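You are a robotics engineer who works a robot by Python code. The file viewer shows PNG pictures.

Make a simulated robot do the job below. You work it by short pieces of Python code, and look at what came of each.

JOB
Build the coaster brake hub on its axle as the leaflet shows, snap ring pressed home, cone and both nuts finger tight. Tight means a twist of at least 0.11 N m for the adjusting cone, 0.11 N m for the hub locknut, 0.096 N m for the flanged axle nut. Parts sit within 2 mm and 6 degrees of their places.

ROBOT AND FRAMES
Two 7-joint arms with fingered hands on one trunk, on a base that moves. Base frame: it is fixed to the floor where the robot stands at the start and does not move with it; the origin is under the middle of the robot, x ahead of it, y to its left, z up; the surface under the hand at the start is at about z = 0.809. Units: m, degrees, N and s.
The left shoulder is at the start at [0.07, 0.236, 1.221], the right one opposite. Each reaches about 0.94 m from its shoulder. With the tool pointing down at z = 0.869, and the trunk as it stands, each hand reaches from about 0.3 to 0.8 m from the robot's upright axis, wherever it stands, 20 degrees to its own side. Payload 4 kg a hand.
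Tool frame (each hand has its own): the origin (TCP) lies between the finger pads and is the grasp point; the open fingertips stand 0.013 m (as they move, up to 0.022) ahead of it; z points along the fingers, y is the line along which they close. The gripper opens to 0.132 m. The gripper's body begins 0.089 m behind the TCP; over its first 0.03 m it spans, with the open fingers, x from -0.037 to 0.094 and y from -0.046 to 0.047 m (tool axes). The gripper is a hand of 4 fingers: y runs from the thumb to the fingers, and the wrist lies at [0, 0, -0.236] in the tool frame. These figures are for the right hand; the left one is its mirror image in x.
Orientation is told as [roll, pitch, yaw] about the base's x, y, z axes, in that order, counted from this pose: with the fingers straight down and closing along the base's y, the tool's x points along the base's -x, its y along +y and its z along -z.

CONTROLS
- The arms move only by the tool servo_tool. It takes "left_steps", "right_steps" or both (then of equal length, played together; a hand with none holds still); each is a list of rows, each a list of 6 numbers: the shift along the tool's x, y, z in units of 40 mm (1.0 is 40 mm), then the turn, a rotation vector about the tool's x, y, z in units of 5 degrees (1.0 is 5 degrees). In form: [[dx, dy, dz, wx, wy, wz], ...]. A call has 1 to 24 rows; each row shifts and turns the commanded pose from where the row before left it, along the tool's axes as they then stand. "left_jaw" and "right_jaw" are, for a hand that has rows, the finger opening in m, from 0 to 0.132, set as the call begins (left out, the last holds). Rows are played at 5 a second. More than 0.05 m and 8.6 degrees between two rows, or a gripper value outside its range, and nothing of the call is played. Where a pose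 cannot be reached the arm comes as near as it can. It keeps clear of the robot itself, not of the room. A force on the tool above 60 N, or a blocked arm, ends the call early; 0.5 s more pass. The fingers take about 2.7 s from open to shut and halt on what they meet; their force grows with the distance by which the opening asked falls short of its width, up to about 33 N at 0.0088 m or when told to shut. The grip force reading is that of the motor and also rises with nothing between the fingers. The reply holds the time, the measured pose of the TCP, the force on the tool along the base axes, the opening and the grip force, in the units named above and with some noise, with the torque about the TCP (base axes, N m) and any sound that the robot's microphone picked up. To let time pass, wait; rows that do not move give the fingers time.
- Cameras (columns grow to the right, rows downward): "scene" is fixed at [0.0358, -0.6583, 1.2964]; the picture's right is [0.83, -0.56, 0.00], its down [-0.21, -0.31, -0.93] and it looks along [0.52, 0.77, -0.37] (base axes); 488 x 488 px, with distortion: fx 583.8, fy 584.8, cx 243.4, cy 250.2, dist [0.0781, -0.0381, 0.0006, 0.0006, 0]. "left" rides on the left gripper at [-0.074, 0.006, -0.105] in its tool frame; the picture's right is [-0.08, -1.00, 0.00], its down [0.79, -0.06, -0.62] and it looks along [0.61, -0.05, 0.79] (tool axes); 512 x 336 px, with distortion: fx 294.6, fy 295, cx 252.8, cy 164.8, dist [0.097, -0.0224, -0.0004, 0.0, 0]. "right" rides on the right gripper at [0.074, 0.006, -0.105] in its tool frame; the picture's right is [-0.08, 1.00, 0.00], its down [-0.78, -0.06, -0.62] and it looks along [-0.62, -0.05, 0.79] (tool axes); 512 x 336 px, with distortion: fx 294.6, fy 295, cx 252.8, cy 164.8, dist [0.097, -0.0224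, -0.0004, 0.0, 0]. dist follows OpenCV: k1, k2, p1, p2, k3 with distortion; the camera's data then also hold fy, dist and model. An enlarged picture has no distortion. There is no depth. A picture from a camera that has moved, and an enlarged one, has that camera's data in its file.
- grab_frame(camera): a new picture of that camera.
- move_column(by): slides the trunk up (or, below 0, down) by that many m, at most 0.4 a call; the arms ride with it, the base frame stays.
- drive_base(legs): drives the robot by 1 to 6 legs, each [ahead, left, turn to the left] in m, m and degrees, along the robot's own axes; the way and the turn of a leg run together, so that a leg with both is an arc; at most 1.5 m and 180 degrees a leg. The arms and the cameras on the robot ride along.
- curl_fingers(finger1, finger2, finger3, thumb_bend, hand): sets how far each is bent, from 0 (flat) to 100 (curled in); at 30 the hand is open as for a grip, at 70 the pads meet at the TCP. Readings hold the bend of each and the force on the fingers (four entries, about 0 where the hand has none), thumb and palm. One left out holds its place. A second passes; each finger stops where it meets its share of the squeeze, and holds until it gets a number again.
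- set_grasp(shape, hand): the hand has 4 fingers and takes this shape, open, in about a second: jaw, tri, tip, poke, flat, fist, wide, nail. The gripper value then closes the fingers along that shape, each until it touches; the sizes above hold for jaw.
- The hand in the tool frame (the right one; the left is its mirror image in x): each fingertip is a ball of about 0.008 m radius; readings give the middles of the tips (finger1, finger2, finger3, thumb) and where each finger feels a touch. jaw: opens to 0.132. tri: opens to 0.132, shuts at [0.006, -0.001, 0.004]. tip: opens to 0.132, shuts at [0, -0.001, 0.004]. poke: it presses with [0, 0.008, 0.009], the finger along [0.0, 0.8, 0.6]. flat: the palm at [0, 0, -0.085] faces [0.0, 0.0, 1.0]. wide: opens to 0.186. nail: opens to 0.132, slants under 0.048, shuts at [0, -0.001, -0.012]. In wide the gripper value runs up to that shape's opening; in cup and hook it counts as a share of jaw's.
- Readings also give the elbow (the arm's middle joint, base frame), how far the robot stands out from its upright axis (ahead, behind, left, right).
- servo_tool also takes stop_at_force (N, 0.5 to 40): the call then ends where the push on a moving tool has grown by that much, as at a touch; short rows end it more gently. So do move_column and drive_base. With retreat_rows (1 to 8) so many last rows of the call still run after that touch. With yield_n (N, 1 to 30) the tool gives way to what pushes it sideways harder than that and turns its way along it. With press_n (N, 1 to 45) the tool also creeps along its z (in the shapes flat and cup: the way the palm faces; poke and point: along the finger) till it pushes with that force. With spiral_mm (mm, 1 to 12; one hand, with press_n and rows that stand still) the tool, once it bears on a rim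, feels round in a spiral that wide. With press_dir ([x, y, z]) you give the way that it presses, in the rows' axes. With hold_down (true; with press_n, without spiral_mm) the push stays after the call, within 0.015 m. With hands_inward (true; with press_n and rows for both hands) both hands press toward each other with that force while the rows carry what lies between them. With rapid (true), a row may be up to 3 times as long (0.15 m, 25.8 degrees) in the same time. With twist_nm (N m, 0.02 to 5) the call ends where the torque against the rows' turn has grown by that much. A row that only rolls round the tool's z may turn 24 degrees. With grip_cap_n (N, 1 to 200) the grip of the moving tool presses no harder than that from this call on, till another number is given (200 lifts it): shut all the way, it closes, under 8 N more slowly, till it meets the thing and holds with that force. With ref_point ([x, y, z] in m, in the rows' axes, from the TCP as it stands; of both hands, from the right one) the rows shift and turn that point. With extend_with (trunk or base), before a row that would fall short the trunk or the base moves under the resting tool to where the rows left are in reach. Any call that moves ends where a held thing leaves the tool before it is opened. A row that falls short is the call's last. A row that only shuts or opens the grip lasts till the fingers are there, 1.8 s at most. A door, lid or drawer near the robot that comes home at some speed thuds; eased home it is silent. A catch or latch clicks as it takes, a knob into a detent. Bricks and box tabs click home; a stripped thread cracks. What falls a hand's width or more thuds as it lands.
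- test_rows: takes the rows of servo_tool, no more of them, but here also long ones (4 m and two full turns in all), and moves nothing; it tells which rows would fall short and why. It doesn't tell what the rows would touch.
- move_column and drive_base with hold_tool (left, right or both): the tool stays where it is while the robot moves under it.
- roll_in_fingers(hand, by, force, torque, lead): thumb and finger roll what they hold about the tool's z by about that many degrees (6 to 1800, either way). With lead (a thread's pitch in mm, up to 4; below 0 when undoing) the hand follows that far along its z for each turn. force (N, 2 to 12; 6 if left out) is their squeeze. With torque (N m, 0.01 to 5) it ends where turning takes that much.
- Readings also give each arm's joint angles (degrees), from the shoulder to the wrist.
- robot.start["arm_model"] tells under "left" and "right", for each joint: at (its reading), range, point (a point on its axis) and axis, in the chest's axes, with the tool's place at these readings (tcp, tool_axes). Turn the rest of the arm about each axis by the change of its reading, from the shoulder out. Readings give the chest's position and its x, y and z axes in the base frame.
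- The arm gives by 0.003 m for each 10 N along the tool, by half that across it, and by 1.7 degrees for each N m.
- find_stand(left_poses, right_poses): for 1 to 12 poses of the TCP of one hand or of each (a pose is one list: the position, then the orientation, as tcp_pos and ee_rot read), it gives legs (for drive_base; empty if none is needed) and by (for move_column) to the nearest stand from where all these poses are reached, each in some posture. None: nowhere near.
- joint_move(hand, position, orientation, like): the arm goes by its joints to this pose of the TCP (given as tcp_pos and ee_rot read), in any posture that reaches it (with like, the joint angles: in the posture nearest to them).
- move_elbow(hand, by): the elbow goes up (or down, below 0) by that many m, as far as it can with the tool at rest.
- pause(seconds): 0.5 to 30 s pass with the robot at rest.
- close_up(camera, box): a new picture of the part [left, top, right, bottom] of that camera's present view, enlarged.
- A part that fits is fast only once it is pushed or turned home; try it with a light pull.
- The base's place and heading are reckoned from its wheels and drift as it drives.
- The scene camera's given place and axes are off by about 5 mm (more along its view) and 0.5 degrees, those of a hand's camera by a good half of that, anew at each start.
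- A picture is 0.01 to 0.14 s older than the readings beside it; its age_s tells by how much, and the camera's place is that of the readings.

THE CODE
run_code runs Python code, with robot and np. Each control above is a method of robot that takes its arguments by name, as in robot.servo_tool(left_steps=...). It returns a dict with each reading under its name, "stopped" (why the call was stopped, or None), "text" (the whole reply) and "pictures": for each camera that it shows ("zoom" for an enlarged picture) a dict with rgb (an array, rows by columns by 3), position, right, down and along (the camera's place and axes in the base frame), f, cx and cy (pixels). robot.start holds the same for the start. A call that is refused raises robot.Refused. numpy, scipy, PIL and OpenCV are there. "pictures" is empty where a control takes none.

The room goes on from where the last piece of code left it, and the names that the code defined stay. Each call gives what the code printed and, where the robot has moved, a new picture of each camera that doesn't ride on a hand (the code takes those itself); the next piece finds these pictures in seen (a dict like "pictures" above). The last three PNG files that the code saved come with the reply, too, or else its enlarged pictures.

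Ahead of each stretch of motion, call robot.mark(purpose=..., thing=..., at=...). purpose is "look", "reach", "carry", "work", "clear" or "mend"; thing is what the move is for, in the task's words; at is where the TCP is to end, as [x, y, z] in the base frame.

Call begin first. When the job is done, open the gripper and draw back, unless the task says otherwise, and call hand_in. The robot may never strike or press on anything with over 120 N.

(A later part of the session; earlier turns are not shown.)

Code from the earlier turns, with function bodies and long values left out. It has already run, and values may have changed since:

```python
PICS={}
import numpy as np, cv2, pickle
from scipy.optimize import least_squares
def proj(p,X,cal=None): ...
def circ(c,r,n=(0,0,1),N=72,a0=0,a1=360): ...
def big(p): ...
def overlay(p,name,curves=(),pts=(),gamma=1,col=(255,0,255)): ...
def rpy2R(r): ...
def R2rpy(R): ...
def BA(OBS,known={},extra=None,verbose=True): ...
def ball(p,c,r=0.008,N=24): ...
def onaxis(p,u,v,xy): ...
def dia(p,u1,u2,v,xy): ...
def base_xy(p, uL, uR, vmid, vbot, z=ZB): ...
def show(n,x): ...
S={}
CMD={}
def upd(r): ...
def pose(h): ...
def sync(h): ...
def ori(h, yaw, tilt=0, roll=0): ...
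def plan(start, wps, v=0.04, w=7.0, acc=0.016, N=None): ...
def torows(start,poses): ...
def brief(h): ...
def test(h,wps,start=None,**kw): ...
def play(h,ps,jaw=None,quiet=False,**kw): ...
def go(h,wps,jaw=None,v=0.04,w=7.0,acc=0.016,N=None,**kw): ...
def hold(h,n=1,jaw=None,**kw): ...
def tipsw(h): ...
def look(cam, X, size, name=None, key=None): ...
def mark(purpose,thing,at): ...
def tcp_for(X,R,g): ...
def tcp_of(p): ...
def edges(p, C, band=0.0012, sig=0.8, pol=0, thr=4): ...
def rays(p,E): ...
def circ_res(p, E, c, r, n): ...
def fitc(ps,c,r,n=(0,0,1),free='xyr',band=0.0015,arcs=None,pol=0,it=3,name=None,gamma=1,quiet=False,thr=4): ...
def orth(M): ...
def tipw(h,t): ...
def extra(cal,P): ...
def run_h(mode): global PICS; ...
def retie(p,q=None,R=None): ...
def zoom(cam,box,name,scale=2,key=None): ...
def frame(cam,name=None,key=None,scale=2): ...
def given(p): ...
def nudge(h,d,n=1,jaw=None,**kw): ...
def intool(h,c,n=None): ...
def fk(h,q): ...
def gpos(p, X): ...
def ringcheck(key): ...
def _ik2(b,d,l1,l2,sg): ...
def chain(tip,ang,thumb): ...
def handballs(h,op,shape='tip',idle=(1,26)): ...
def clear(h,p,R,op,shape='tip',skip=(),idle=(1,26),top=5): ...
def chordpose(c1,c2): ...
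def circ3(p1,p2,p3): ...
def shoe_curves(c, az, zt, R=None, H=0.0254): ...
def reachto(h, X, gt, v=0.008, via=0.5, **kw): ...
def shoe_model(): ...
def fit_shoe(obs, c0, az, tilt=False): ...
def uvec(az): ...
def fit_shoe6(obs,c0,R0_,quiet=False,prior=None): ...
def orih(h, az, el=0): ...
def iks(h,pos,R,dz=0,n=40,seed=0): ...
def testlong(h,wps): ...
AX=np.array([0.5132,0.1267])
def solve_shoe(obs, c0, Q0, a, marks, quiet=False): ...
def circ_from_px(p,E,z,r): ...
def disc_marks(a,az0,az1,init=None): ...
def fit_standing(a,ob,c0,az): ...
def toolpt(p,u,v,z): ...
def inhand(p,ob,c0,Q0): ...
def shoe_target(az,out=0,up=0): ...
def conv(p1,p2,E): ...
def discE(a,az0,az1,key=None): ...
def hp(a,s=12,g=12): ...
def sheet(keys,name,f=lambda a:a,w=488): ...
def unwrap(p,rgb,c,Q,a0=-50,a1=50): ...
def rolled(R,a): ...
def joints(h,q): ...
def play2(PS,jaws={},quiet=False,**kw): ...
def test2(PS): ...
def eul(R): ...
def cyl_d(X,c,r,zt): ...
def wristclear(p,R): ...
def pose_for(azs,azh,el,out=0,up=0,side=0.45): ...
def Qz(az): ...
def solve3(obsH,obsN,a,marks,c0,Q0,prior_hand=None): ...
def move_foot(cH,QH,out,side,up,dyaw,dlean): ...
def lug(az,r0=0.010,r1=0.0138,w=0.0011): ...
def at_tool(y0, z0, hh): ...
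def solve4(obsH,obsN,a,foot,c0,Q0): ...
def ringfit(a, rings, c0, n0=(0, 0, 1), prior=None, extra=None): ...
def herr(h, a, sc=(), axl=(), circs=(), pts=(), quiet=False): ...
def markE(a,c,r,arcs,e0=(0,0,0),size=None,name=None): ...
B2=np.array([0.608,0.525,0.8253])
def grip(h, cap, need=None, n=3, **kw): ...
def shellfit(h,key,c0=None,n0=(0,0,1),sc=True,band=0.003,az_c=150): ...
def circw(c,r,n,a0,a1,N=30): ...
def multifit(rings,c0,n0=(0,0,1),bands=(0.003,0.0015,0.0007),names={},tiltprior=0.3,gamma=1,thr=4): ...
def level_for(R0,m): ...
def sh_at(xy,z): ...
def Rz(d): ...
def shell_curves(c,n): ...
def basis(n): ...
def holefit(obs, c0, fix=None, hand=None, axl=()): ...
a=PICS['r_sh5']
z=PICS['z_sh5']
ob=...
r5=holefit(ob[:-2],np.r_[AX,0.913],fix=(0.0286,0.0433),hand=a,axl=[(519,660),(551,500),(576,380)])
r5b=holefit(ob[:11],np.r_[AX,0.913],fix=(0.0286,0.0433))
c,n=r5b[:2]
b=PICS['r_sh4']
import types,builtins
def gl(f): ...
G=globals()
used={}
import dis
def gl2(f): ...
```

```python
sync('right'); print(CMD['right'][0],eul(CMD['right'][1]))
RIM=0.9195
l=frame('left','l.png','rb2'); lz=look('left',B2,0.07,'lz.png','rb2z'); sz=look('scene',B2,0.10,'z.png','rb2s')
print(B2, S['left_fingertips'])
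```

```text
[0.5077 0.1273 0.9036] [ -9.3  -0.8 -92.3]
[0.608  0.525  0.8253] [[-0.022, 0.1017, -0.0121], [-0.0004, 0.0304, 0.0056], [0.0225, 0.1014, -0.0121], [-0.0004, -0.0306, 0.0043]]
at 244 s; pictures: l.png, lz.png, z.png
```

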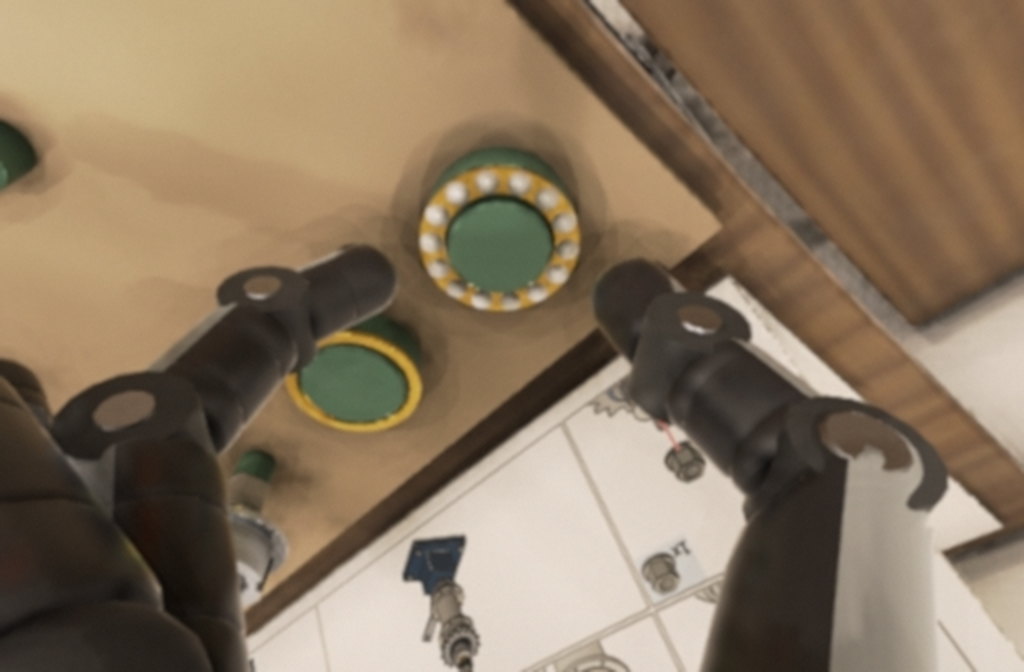

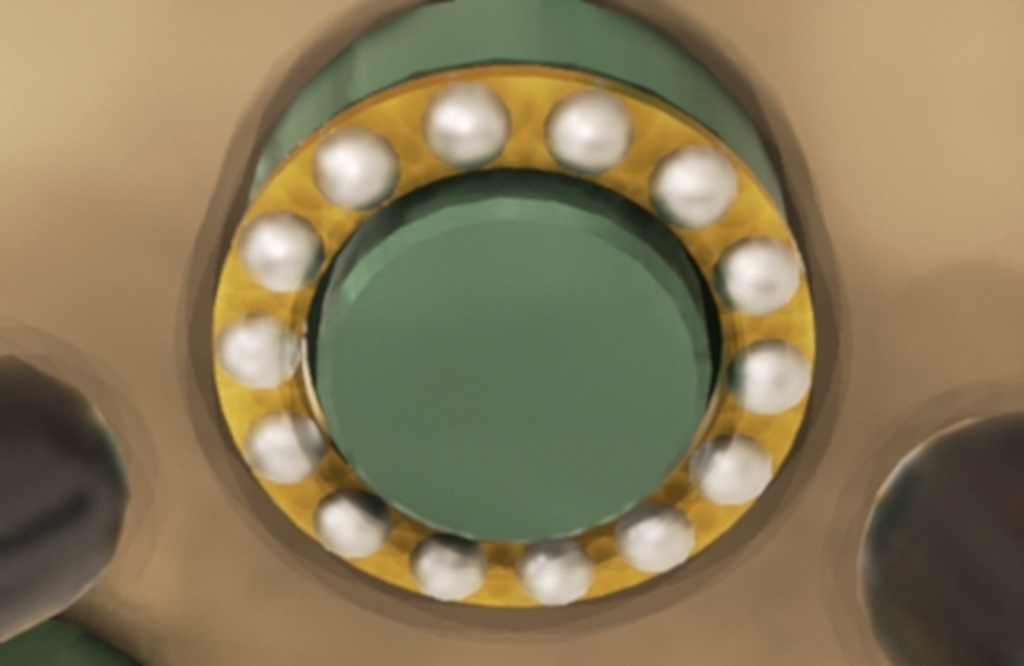

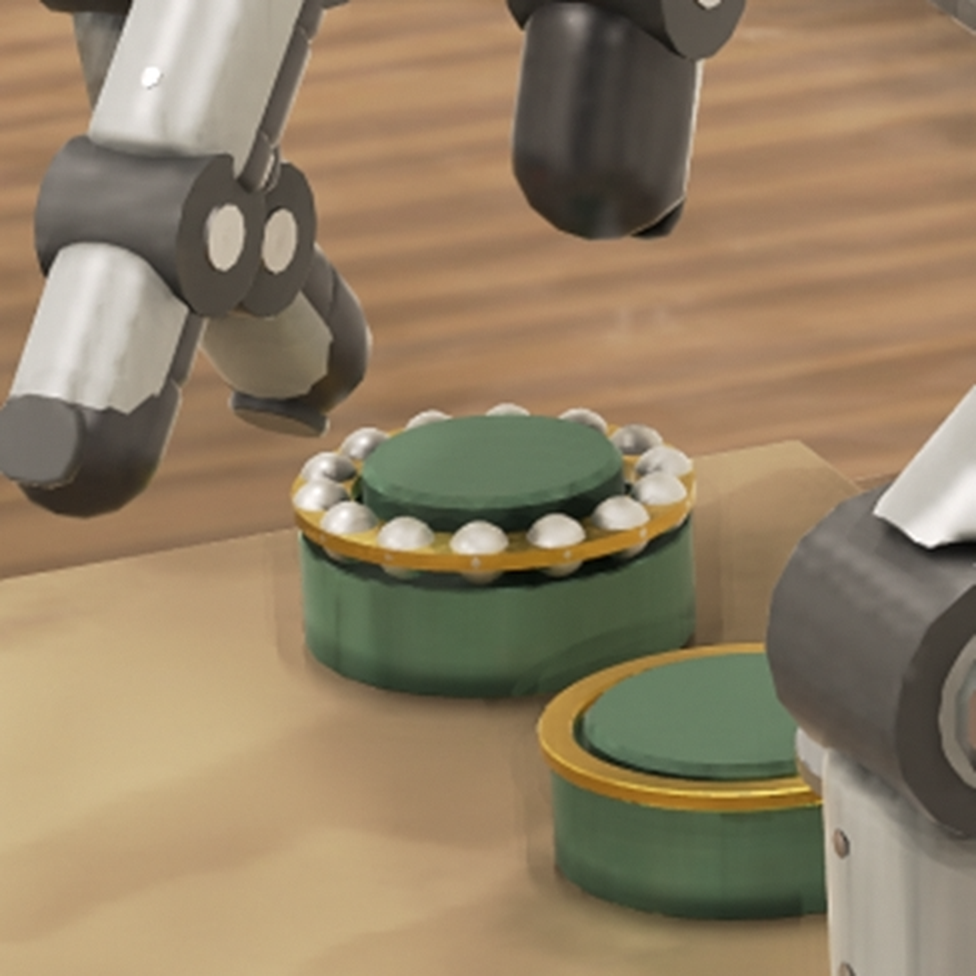

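```python
def ering(p,c,r,arcs=((0,360),),bands=(0.003,0.0015,0.0007),thr=4,n=(0,0,1),pol=0):
    # edge pixels of one level ring in one picture; centre slides in the picture plane and along the view
    c=np.array(c,float); n=np.array(n,float)
    for bd in bands:
        px=[edges(p,circw(c,r,n,a0,a1),bd,thr=thr)[0] for a0,a1 in arcs]; E=np.vstack([x for x in px if len(x)])
        s=least_squares(lambda x:np.r_[circ_res(p,E,c+x/1000,r,n)*1000,x*0.03],np.zeros(3),loss='cauchy',f_scale=max(0.1,bd*100)); c=c+s.x/1000
    res=circ_res(p,E,c,r,n)*1000; return E[np.abs(res)<0.3],c
def rel(h,a,rings,c0,sc=(),zsig=0.001,hsig=0.002,pts=(),quiet=False):
    # joint fit of a level part's centre and the hand's reading error; rings=(pic,pixels,r,depth); pts=(pic,offset from centre,u,v)
    q,Rt=a['tcp']; c0=np.array(c0,float); hp=[p for p in [a]+[r[0] for r in rings]+[r[0] for r in pts] if p['cam']==h]
    def f(x):
        for p in hp: p['dp']=np.r_[0,0,0,x[3:]/1000]
        c=c0+x[:3]/1000; r=[]
        for p,E,rr,d in rings: r.append(circ_res(p,np.array(E,float),c-[0,0,d],rr,(0,0,1))*1000*np.sqrt(min(1,12/len(E)))/0.15)
        for p,g,u,v in sc:
            X=q+x[3:]/1000+Rt@np.array(g); r.append((proj(p,X)-[u,v])*np.linalg.norm(X-p['position'])/(p['f']*p['scale'])*1000/0.4)
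        for p,g,u,v in pts:
            X=c+np.array(g); r.append((proj(p,X)-[u,v])*np.linalg.norm(X-p['position'])/(p['f']*p['scale'])*1000/0.2)
        r.append([x[2]/(zsig*1000)]); r.append(x[3:]/(hsig*1000)); return np.concatenate(r)
    s=least_squares(f,np.zeros(6),loss='soft_l1'); f(s.x); c=c0+s.x[:3]/1000; e=s.x[3:]/1000
    g=Rt.T@(c-q-e)
    if not quiet: print('part',c.round(4),'hand err',s.x[3:].round(1),'in tool',(g*1000).round(1),'chi',round(2*s.cost,1))
    return c,e,g
def aim(h,g_now,g_want,Rw=None):
    # commanded pose that brings a point, now at g_now in the tool, to g_want
    p,Rc=CMD[h]; Rw=Rc if Rw is None else Rw
    return p+pose(h)[1]@np.array(g_now)-Rw@np.array(g_want)
lz=PICS['rb2z']; sz=PICS['rb2s']; top=B2+[0,0,0.0008]
E1,c1=ering(lz,top,0.02085,arcs=[(170,430)]); E2,c2=ering(sz,top,0.02085,arcs=[(150,330)],bands=(0.0015,0.0007,0.0005))
print(c1,c2,len(E1),len(E2))
overlay(lz,'o1.png',[circw(c1,0.02085,(0,0,1),0,360,72),circw(c1,0.0143,(0,0,1),0,360,72)])
ft=np.array(S['left_fingertips']); q,Rt=lz['tcp']
overlay(sz,'o2.png',[circw(c2,0.02085,(0,0,1),0,360,72)]+[circw(q+Rt@ft[i],r,sz['along'],0,360,36) for i,r in ((1,0.008),(3,0.0095),(0,0.008),(2,0.008))])
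```

```text
[0.6098 0.5225 0.8244] [0.6127 0.5341 0.8222] 28 25
at 244 s; pictures: o1.png, o2.png
```

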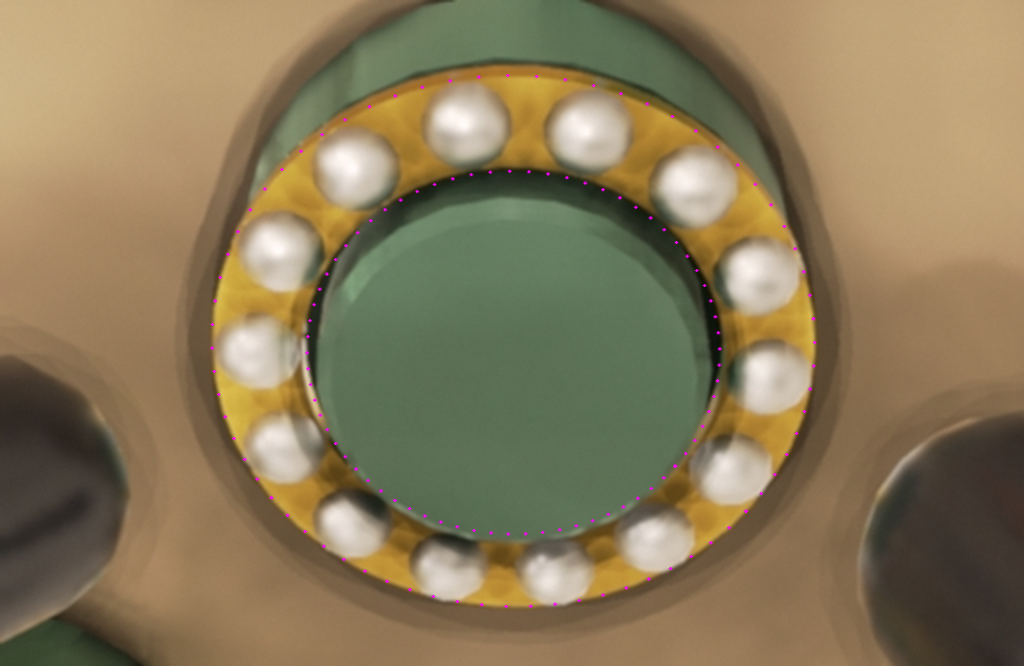

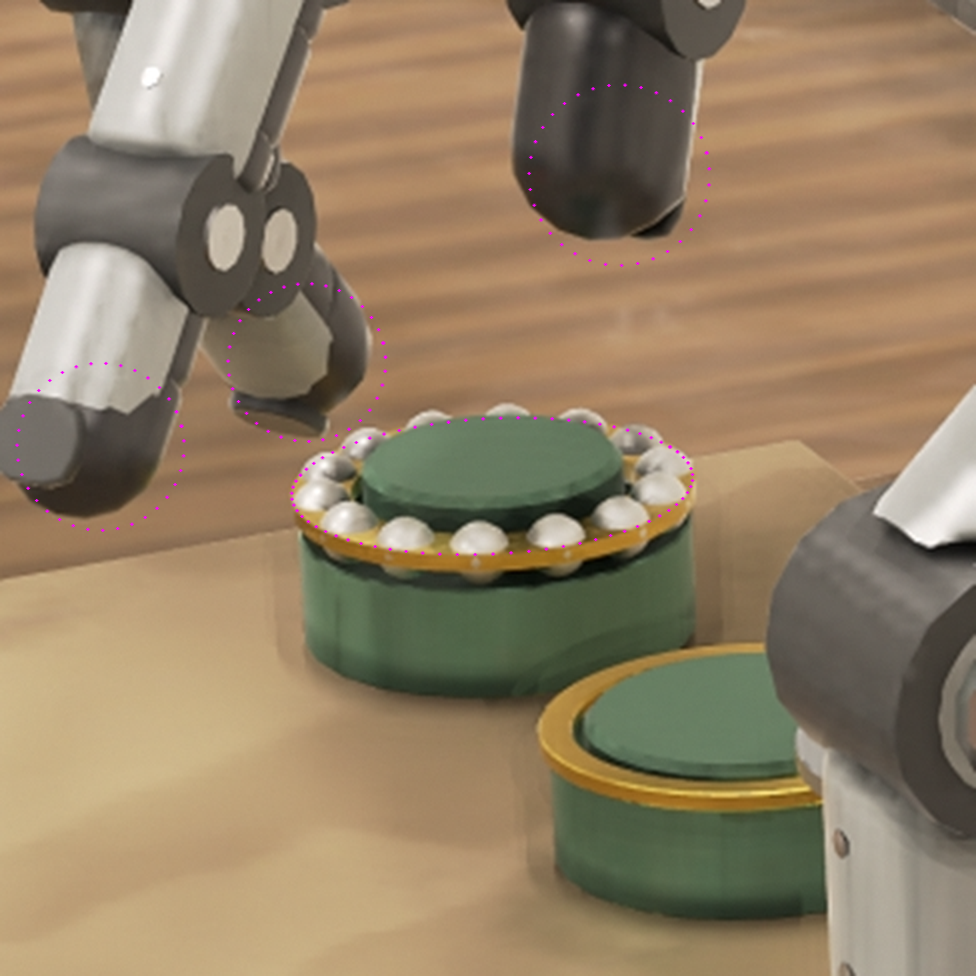

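```python
c,e,g=rel('left',lz,[(lz,E1,0.02085,0),(sz,E2,0.02085,0)],top,sc=[(sz,ft[3],603,151),(sz,ft[1],293,343)])
gB2=np.array([-0.0004,0.0005,0.0052])
pg=aim('left',g,gB2); print(pg,CMD['left'][0])
Rr=ori('right',45); pr,Rr0=CMD['right']
Wr=[(pr+[0,0,0.042],Rr0,0.015),(np.array([0.50,0.04,0.965]),ori('right',-70),0.04),(np.array([0.465,-0.135,0.90]),Rr)]
psr=plan(CMD['right'],Wr,w=8.2); print(len(psr))
for p_,R_ in psr: print(p_.round(3),eul(R_).round(0))
print(test('right',Wr,w=8.2)['text'])
```

```text
part [0.6082 0.5245 0.8262] hand err [-1.5  1.9  1.5] in tool [ 3.7 -0.9 30.3] chi 17.6
[0.6094 0.5213 0.8299] [0.6063 0.5239 0.855 ]
22
[0.508 0.127 0.915] [ -9.  -1. -92.]
[0.508 0.127 0.935] [ -9.  -1. -92.]
[0.507 0.118 0.948] [ -8.  -1. -90.]
[0.505 0.1   0.952] [ -6.  -0. -85.]
[0.503 0.072 0.958] [ -3.   0. -78.]
[0.5   0.048 0.962] [ -1.   0. -71.]
[0.498 0.031 0.961] [ -0.   0. -64.]
[0.496 0.019 0.957] [  0.   0. -56.]
[0.493 0.007 0.953] [  0.   0. -48.]
[ 0.491 -0.005  0.948] [  0.   0. -40.]
[ 0.489 -0.017  0.944] [  0.   0. -32.]
[ 0.486 -0.029  0.939] [  0.   0. -24.]
[ 0.484 -0.041  0.935] [  0.   0. -17.]
[ 0.481 -0.053  0.93 ] [ 0.  0. -9.]
[ 0.479 -0.065  0.926] [ 0.  0. -1.]
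[ 0.477 -0.077  0.921] [0. 0. 7.]
[ 0.474 -0.089  0.917] [ 0.  0. 15.]
[ 0.472 -0.101  0.913] [ 0.  0. 23.]
[ 0.469 -0.113  0.908] [ 0.  0. 31.]
[ 0.467 -0.124  0.904] [ 0.  0. 38.]
[ 0.466 -0.131  0.902] [ 0.  0. 42.]
[ 0.465 -0.135  0.9  ] [ 0.  0. 45.]
every row is in reach
right fingertips at the last pose, as now bent (base frame): [[0.413, -0.114, 0.894], [0.428, -0.097, 0.894], [0.445, -0.082, 0.894], [0.504, -0.172, 0.896]]
every row is in reach
right fingertips at the last pose, as now bent (base frame): [[0.413, -0.114, 0.894], [0.428, -0.097, 0.894], [0.445, -0.082, 0.894], [0.504, -0.172, 0.896]]
at 244 s; pictures: scene
```

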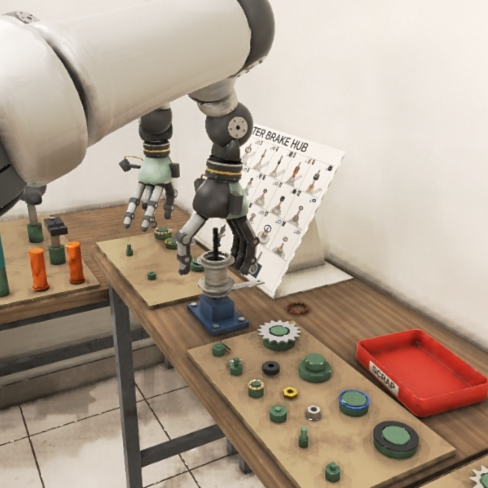

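```python
pl,Rl=CMD['left']
psl=plan(CMD['left'],[(np.r_[pg[:2],0.846],Rl,0.004),(pg,Rl)],v=0.008); print(len(psl))
psl=[(pl,Rl)]*(len(psr)-len(psl))+psl
mark('reach','second large ball retainer',pg)
play2({'left':psl,'right':psr},{'left':0.053,'right':0.06})
lz=look('left',c,0.07,'lz.png','rb3z'); sz=look('scene',c,0.10,'z.png','rb3s')
```

```text
4
t=249.0 left pos [0.6094, 0.5214, 0.8303] rot [0.2, -0.3, 121.6] F [0.2, -0.3, 0.1] M [0.0, 0.0, 0.02] open 0.0526 grip 0.1 ff [0.1, 0.1, 0.0, 0.0, 0.0, 0.1] stopped None
   tips [[-0.022, 0.1017, -0.0121], [0.0004, 0.0342, 0.0046], [0.0225, 0.1014, -0.0121], [0.0004, -0.036, 0.0039]] bend [2.0, 54.0, 1.0, 54.0] q [96.7, 44.8, -126.8, 51.3, -66.9, 23.1, -48.5]
   meas-cmd mm [-0.   0.1  0.4] deg [ 0.15  0.33 -0.4 ]
    ["left joints allow a turn about the tool's z of: [130.0, -230.0]", "right joints allow a turn about the tool's z of: [130.0, -220.0]"]
t=249.0 right pos [0.466, -0.1326, 0.8996] rot [-0.2, 0.0, 45.2] F [0.4, -0.3, -0.2] M [0.02, 0.03, 0.01] open 0.0596 grip 0.1 ff [0.0, 0.1, 0.0, 0.1, 0.0, 0.0] stopped None
   tips [[0.0231, 0.0383, 0.0049], [-0.0006, 0.0373, 0.0047], [-0.0226, 0.0382, 0.0049], [-0.0004, -0.039, 0.0032]] bend [52.0, 52.0, 52.0, 52.0] q [118.1, 25.9, -127.4, 116.5, -57.7, 11.9, 40.6]
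   meas-cmd mm [ 1.   2.4 -0.4] deg [-0.14 -0.14  0.2 ]
    ["left joints allow a turn about the tool's z of: [130.0, -230.0]", "right joints allow a turn about the tool's z of: [130.0, -220.0]"]
[]
at 249 s; pictures: scene, lz.png, z.png
```

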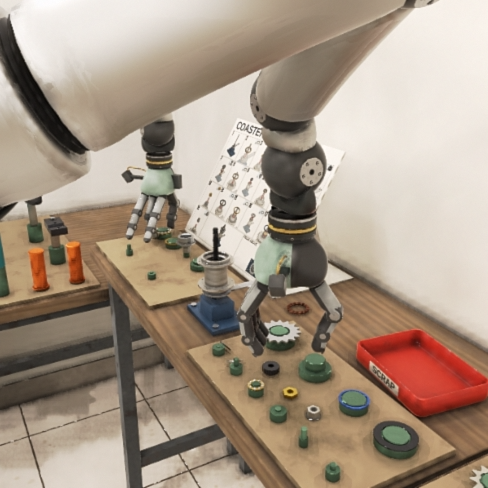

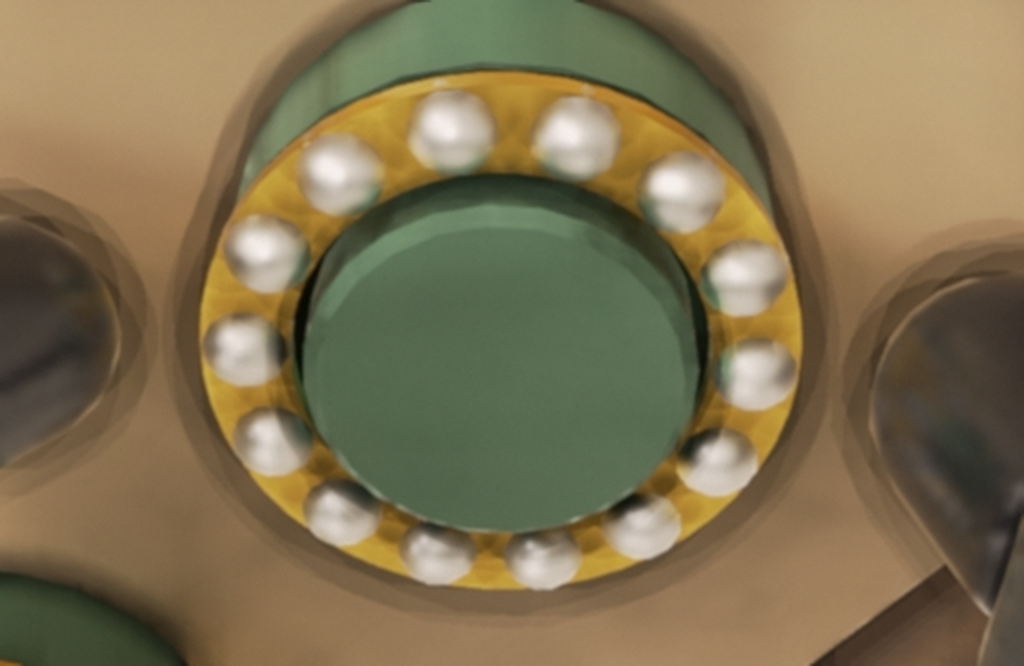

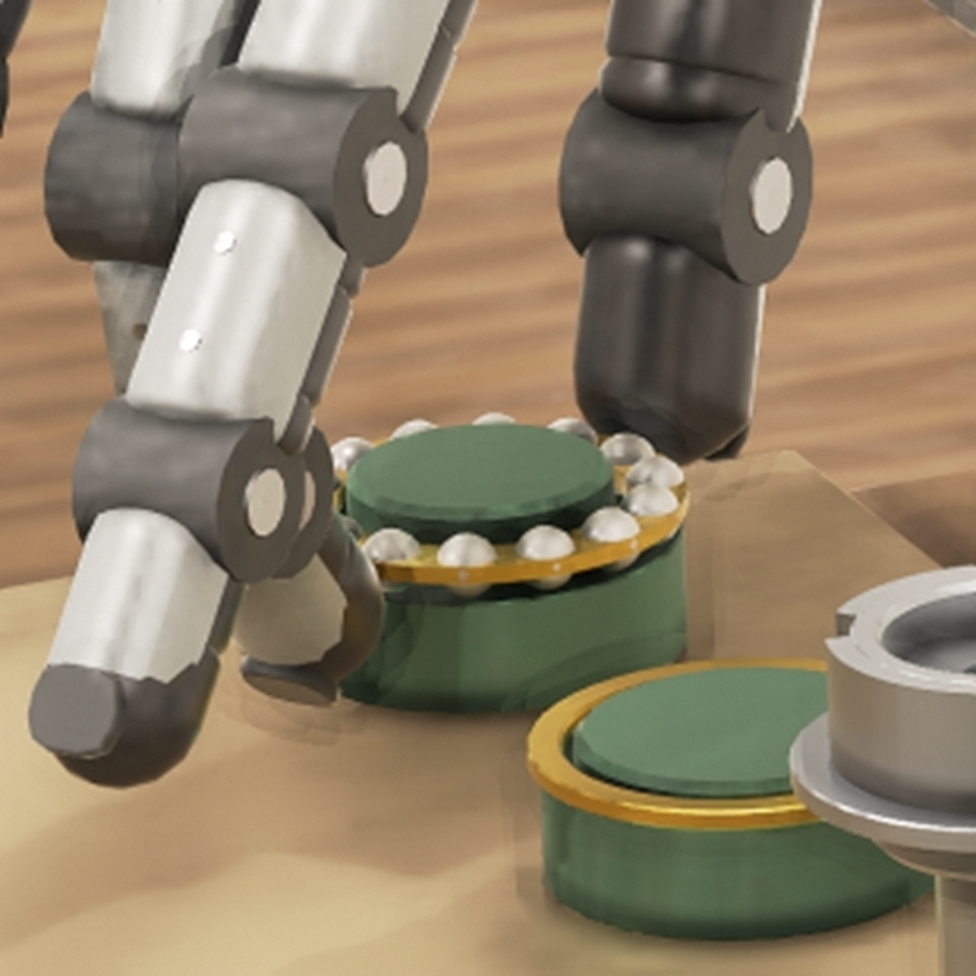

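```python
lz=PICS['rb3z']; sz=PICS['rb3s']; ft=np.array(S['left_fingertips']); q,Rt=lz['tcp']
E1,c1=ering(lz,q+Rt@gB2,0.02085,arcs=[(170,430)]); print(Rt.T@(c1-q)*1000)
c_,e,g=rel('left',lz,[(lz,E1,0.02085,0),(PICS['rb2s'],E2,0.02085,0)],top,sc=[(sz,ft[3],664,378),(sz,ft[1],307,611)])
```

```text
[-0.3295  0.1019  4.7561]
part [0.608  0.5243 0.8263] hand err [-1.1  2.5  0.6] in tool [-0.4  0.1  4.7] chi 13.7
at 249 s; pictures: none, as the robot has not moved
```

```python
ok=grip('left',6); print(ok)
if ok:
    pl,Rl=CMD['left']; RL=ori('left',90)
    at=lambda z:tcp_for(np.r_[AX,z],RL,np.array([-0.0004,0.0005,0.0047]))
    mark('carry','second large ball retainer',at(0.927))
    W=[(pl+[0,0,0.022],Rl,0.01),(np.array([0.585,0.44,0.915]),ori('left',114),0.05),(np.array([0.525,0.20,0.993]),RL,0.04),(at(0.988),RL,0.010),(at(0.938),RL)]
    t=test('left',W)
    if 'every row' in t['text']:
        go('left',W)
        lz=look('left',np.r_[AX,0.93],0.075,'lz.png','rb4z'); sz=look('scene',np.r_[AX,0.93],0.10,'z.png','rb4s')
```

```text
t=250.9 left pos [0.6094, 0.5213, 0.8302] rot [0.2, -0.3, 121.6] F [0.9, 0.0, 0.9] M [0.0, -0.01, 0.06] open 0.0379 grip 6.6 ff [0.0, 5.4, 0.1, 0.1, 5.4, 0.0] stopped None
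   tips [[-0.0237, 0.0869, -0.0023], [0.0004, 0.0261, 0.0043], [0.0232, 0.0877, -0.0009], [0.0, -0.0279, 0.0036]] bend [18.0, 59.0, 17.0, 58.0] q [96.7, 44.8, -126.8, 51.3, -66.9, 23.1, -48.5]
   meas-cmd mm [-0.   0.   0.3] deg [ 0.15  0.33 -0.4 ]
    ["left joints allow a turn about the tool's z of: [130.0, -230.0]"]
touch [None, [0.0005, 0.02, 0.0054], None, [-0.0006, -0.0209, 0.0039]]
True
every row is in reach
left fingertips at the last pose, as now bent (base frame): [[0.425, 0.151, 0.943], [0.486, 0.128, 0.937], [0.424, 0.105, 0.943], [0.541, 0.128, 0.939]]
t=255.6 left pos [0.5136, 0.1269, 0.9424] rot [0.2, -0.2, 90.0] F [-0.5, -0.3, -0.5] M [-0.02, 0.02, -0.02] open 0.0379 grip 5.7 ff [0.0, 5.2, 0.0, 0.0, 5.2, 0.0] stopped None
   tips [[-0.0226, 0.0767, 0.0037], [0.0004, 0.0261, 0.0043], [0.0234, 0.0782, 0.0035], [0.0, -0.0279, 0.0036]] bend [27.0, 59.0, 27.0, 58.0] q [114.4, 25.8, -117.4, 105.1, -68.9, 16.9, -12.9]
   meas-cmd mm [-0.1  0.6 -0.3] deg [0.2 0.2 0. ]
    ["left joints allow a turn about the tool's z of: [170.0, -190.0]"]
at 256 s; pictures: scene, lz.png, z.png
```

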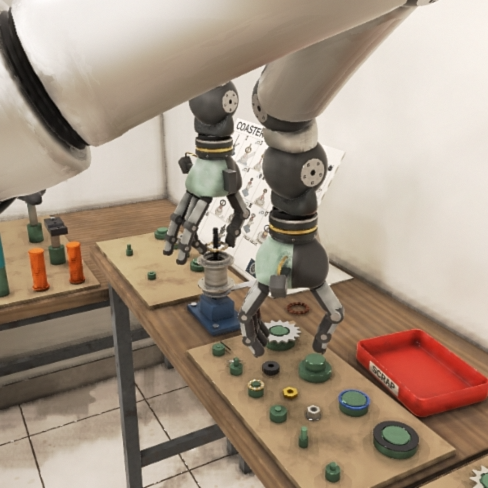

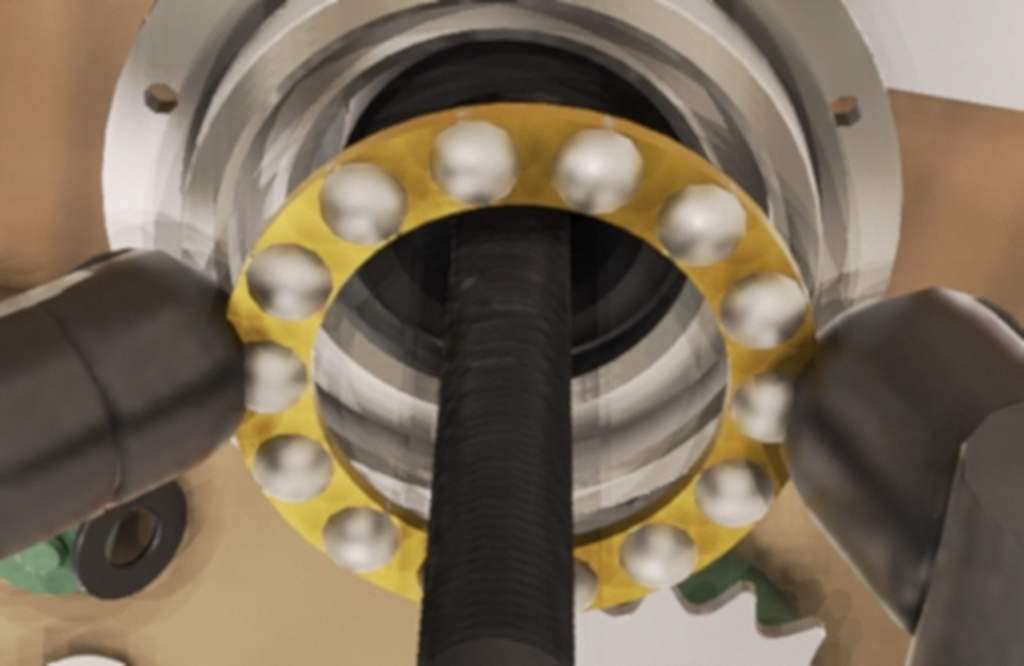

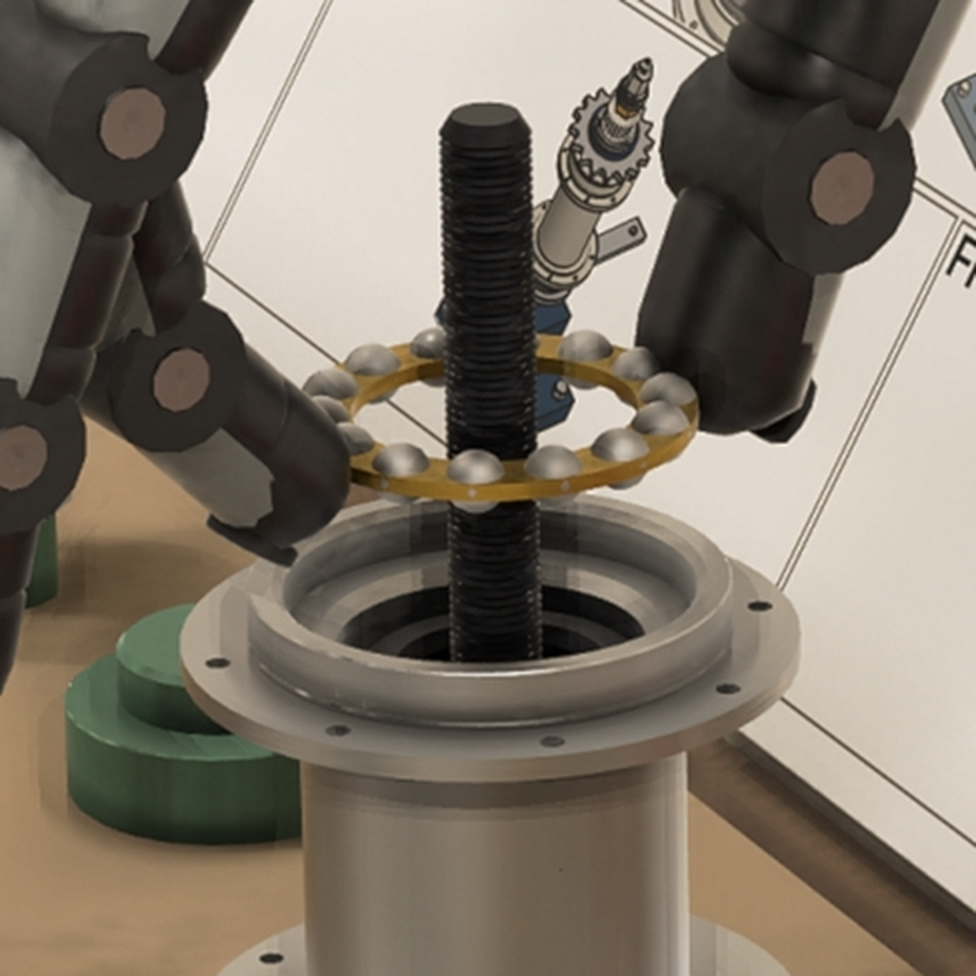

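```python
lz=PICS['rb4z']; sz=PICS['rb4s']; q,Rt=lz['tcp']
SHC=np.r_[r5b[0][:2],0.9135]
E1,c1=ering(lz,q+Rt@np.array([-0.0004,-0.0005,0.0047]),0.0143,arcs=[(110,250),(290,430)],bands=(0.002,0.001,0.0006)); g1=Rt.T@(c1-q); print(g1*1000)
hol=lambda k:SHC+0.0286*np.r_[uvec(25.8+45*k)[:2],0]
print([proj(lz,hol(k)).round() for k in range(8)])
e=herr('left',lz,sc=[(sz,g1,494,407)],axl=[(497,650),(504,450),(511,240)],pts=[(hol(0),846,111),(hol(3),161,97)])
print('offset from cup',(c1+e-SHC)*1000)
overlay(lz,'o1.png',[circw(c1+e,0.0143,(0,0,1),0,360,72),circw(c1+e,0.02085,(0,0,1),0,360,72),circw(SHC,0.032,(0,0,1),0,360,72),circw(SHC+[0,0,.006],0.0249,(0,0,1),0,360,72)])
overlay(sz,'o2.png',[circw(c1+e,0.0143,(0,0,1),0,360,72),circw(c1+e,0.02085,(0,0,1),0,360,72),circw(SHC+[0,0,.006],0.0249,(0,0,1),0,360,72)])
```

```text
[-1.4155 -0.1221  2.1339]
[array([855.,  99.]), array([ 666., -105.]), array([ 360., -111.]), array([166.,  85.]), array([193., 329.]), array([384., 480.]), array([630., 485.]), array([823., 341.])]
hand err [ 0.5 -0.1 -2.3] res [-0.22 -0.06 -0.05 -0.05 -0.03] 0.55
offset from cup [ 1.5551  1.4122 24.4618]
at 256 s; pictures: o1.png, o2.png
```

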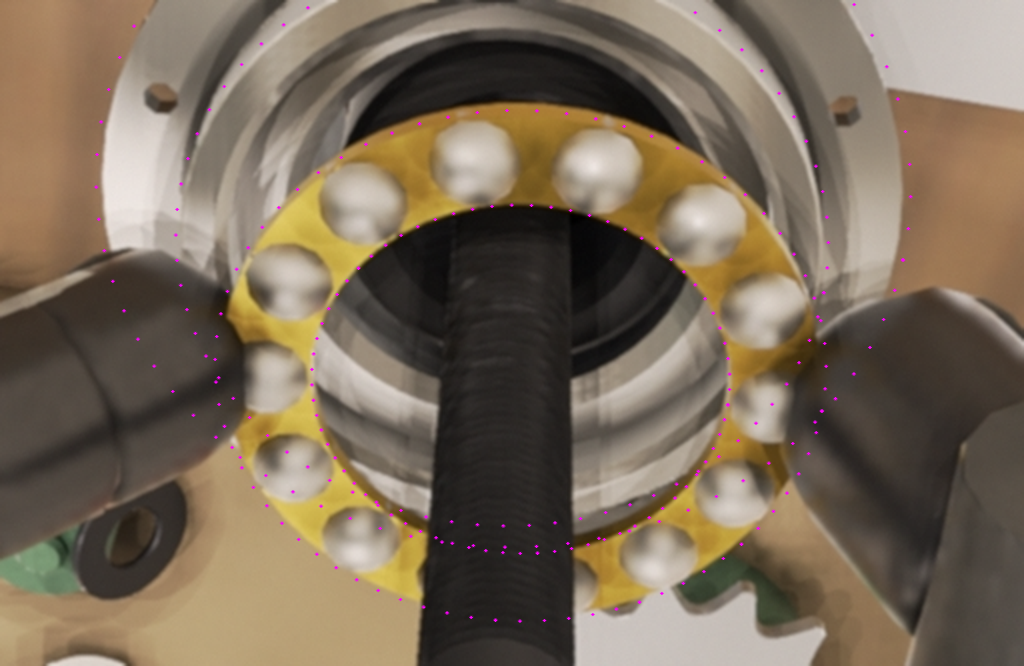

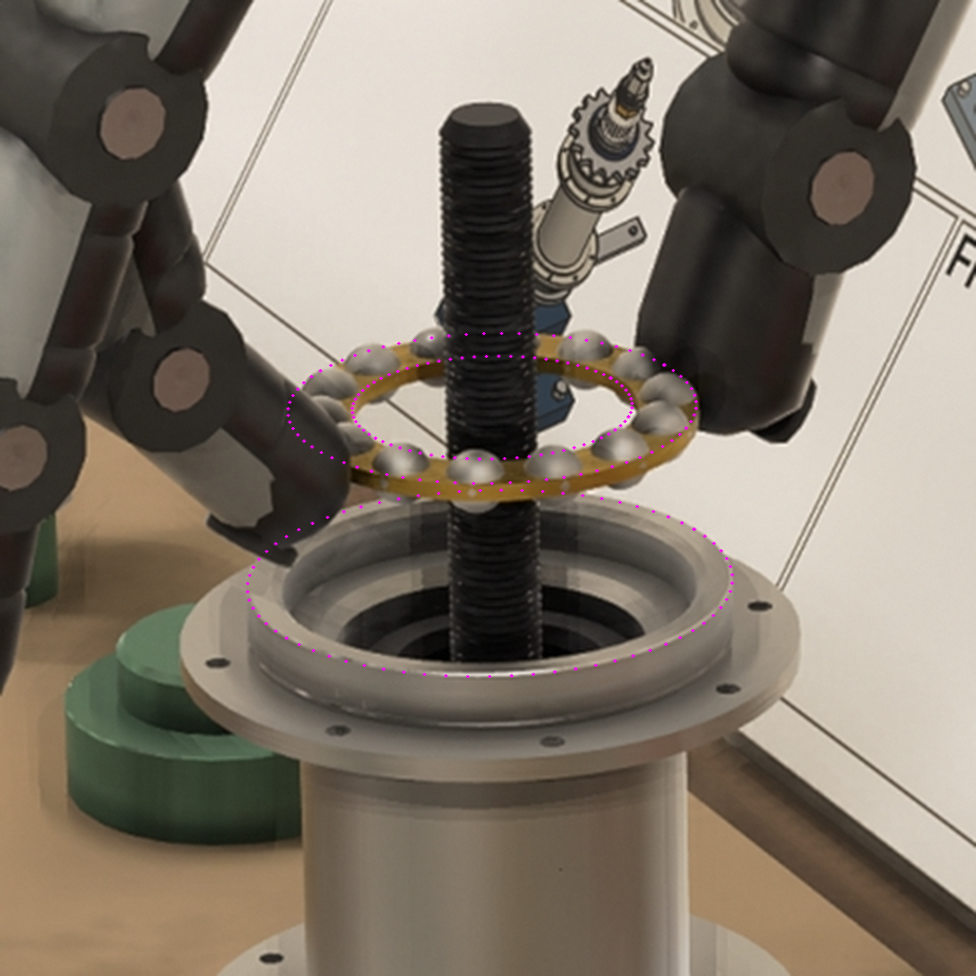

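```python
pl,Rl=CMD['left']; p1=pl+[-0.0013,-0.0012,0]
play('left',[(p1-[0,0,d],Rl) for d in (0.003,0.006,0.008,0.010,0.0115)],stop_at_force=1.5)
lz=look('left',np.r_[AX,0.922],0.075,'lz.png','rb5z'); sz=look('scene',np.r_[AX,0.925],0.08,'z.png','rb5s')
```

```text
t=257.5 left pos [0.5124, 0.1264, 0.9324] rot [0.3, -0.2, 90.0] F [-0.4, 0.3, 0.2] M [-0.03, 0.02, -0.02] open 0.0379 grip 5.5 ff [0.0, 6.1, 0.1, 0.0, 5.5, 0.1] stopped stopped in row 5 (left hand): the force on the tool changed by as much as was asked; the commanded pose now lies on the row's line, as far along as the tool got
   tips [[-0.0226, 0.0767, 0.0037], [0.0004, 0.0261, 0.0043], [0.0234, 0.0782, 0.0035], [0.0, -0.0279, 0.0036]] bend [27.0, 59.0, 27.0, 58.0] q [113.3, 25.8, -117.7, 105.2, -68.4, 15.8, -12.7]
   meas-cmd mm [0. 0. 0.] deg [0. 0. 0.]
    ["left joints allow a turn about the tool's z of: [170.0, -190.0]", "stopped in row 5 (left hand): the force on the tool changed by as much as was asked; the commanded pose now lies on the row's line, as far along as the tool got"]
at 257 s; pictures: scene, lz.png, z.png
```

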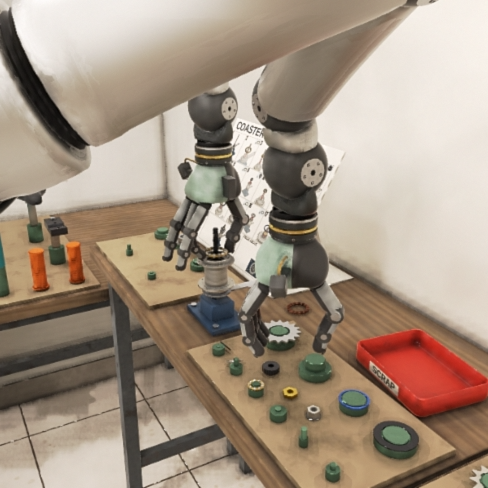

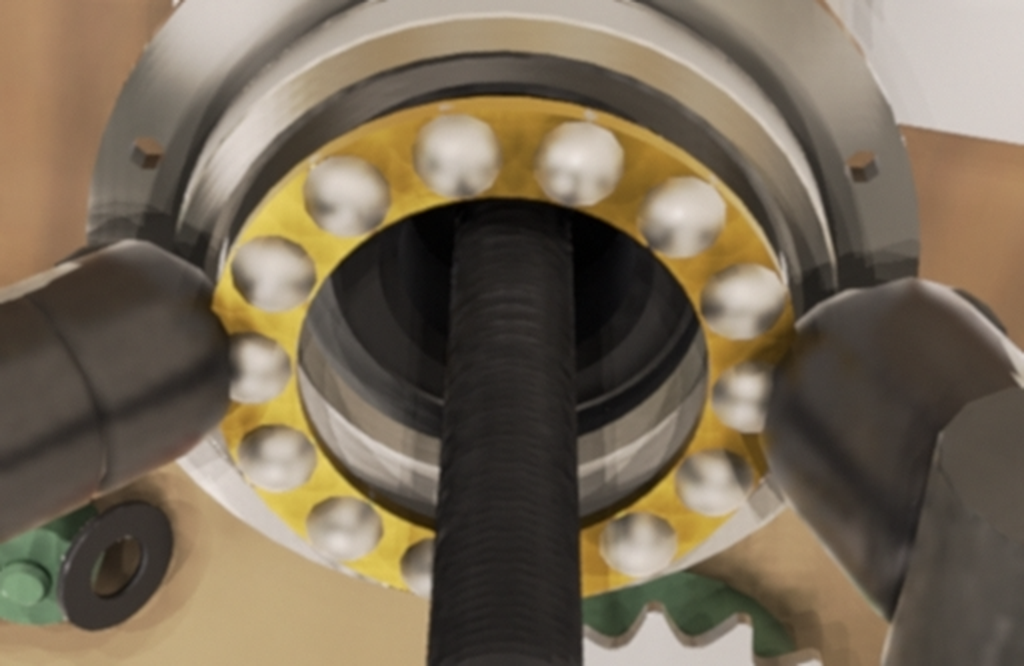

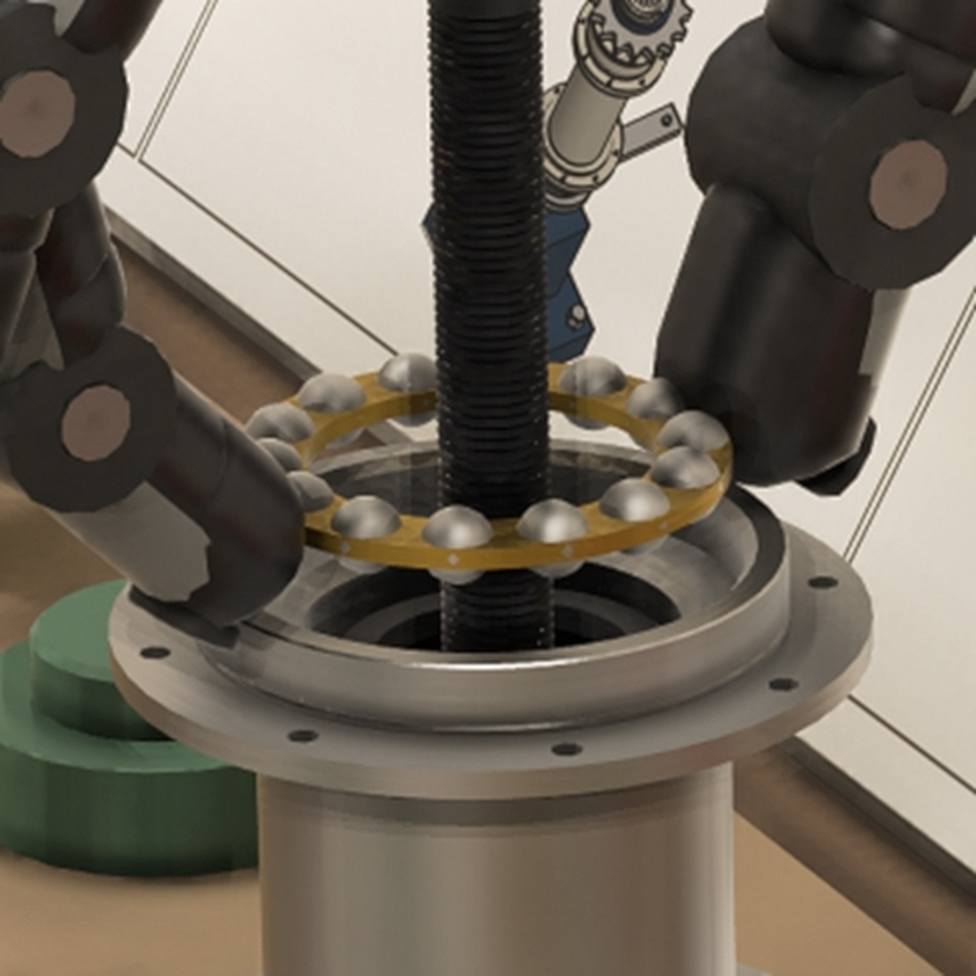

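```python
lz=PICS['rb5z']; sz=PICS['rb5s']; q,Rt=lz['tcp']
E1,c1=ering(lz,q+Rt@g1,0.0144,arcs=[(110,250),(290,430)],bands=(0.002,0.001,0.0006)); g1=Rt.T@(c1-q); print(g1*1000)
E2,c2=ering(sz,np.r_[AX,0.928],0.02085,arcs=[(215,380)],bands=(0.001,0.0006)); u,v=proj(sz,c2); print(u,v)
e=herr('left',lz,sc=[(sz,g1,u,v)],axl=[(505,650),(510,450),(514,240)],pts=[(hol(0),862,166),(hol(3),147,153)])
print('offset from cup',(c1+e-SHC)*1000)
overlay(sz,'o2.png',[circw(c1+e,0.0144,(0,0,1),0,360,72),circw(c1+e,0.02085,(0,0,1),0,360,72),circw(SHC+[0,0,.006],0.0249,(0,0,1),0,360,72)])
```

```text
[-0.8211 -0.2064  2.9807]
479.7593342394457 451.62146787346046
hand err [-0.   0.9 -1.3] res [-0.11 -0.07 -0.   -0.07 -0.06] 0.49
offset from cup [-0.08    1.367  14.6422]
at 257 s; pictures: o2.png
```

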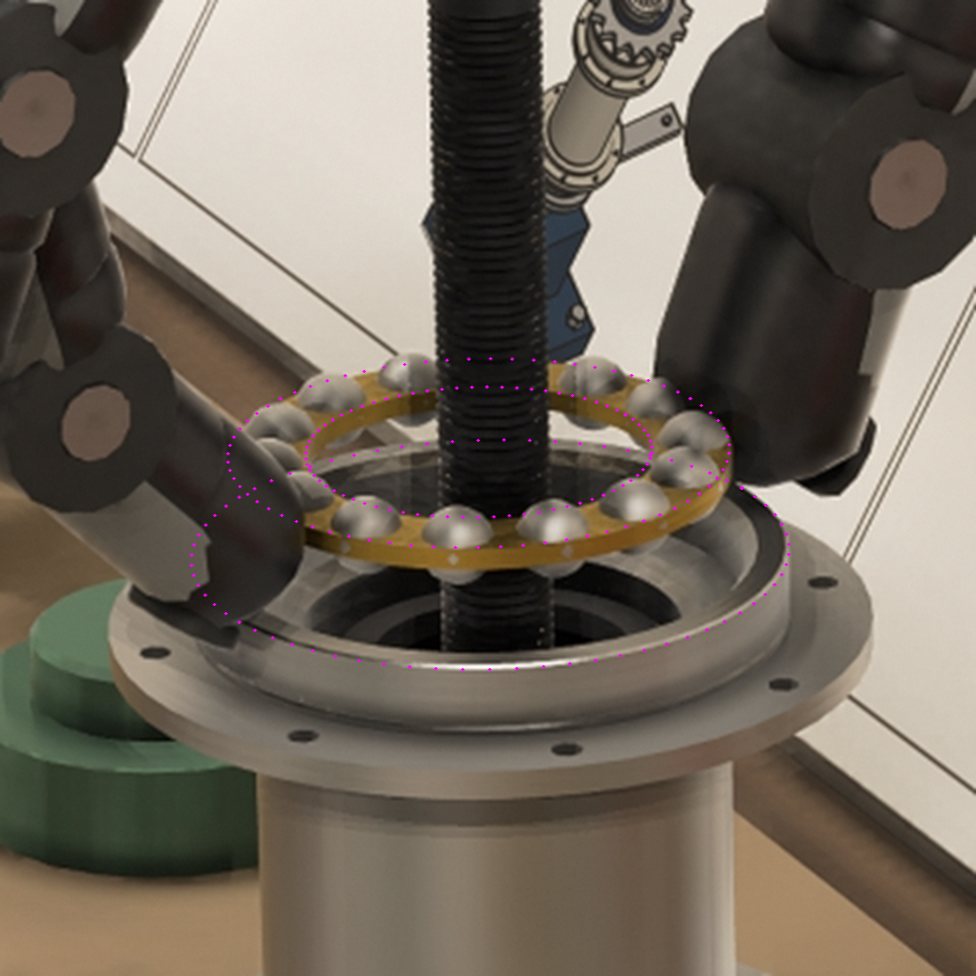

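```python
pl,Rl=CMD['left']
play('left',[(pl+[0,-0.0013,0.0002],Rl)])
mark('clear','second large ball retainer',CMD['left'][0])
hold('left',2,jaw=0.056)
lz=look('left',np.r_[AX,0.92],0.075,'lz.png','rb6z'); sz=look('scene',np.r_[AX,0.92],0.08,'z.png','rb6s')
```

```text
t=257.9 left pos [0.5114, 0.1243, 0.9316] rot [0.2, -0.2, 90.1] F [0.4, -0.1, -0.5] M [0.0, 0.01, 0.01] open 0.0379 grip 6.3 ff [0.1, 5.7, 0.1, 0.0, 5.6, 0.0] stopped None
   tips [[-0.0226, 0.0767, 0.0037], [0.0004, 0.0261, 0.0043], [0.0234, 0.0782, 0.0035], [0.0, -0.0279, 0.0036]] bend [27.0, 59.0, 27.0, 58.0] q [113.3, 25.6, -117.6, 105.2, -68.4, 15.7, -12.4]
   meas-cmd mm [-1.  -0.8 -1. ] deg [ 0.  -0.1  0.1]
    ["left joints allow a turn about the tool's z of: [170.0, -190.0]"]
t=259.8 left pos [0.5113, 0.1242, 0.9317] rot [0.2, -0.2, 90.0] F [0.3, 0.6, -0.2] M [0.01, -0.04, -0.03] open 0.0553 grip 0.0 ff [0.0, 0.1, 0.1, 0.1, 0.0, 0.1] stopped None
   tips [[-0.0223, 0.1023, -0.0116], [-0.0006, 0.036, 0.005], [0.0236, 0.102, -0.0125], [0.0006, -0.0368, 0.0037]] bend [2.0, 53.0, 1.0, 53.0] q [113.3, 25.6, -117.6, 105.2, -68.4, 15.7, -12.5]
   meas-cmd mm [-1.1 -0.9 -0.9] deg [ 0.  -0.1 -0. ]
    ["left joints allow a turn about the tool's z of: [170.0, -190.0]"]
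at 260 s; pictures: scene, lz.png, z.png
```

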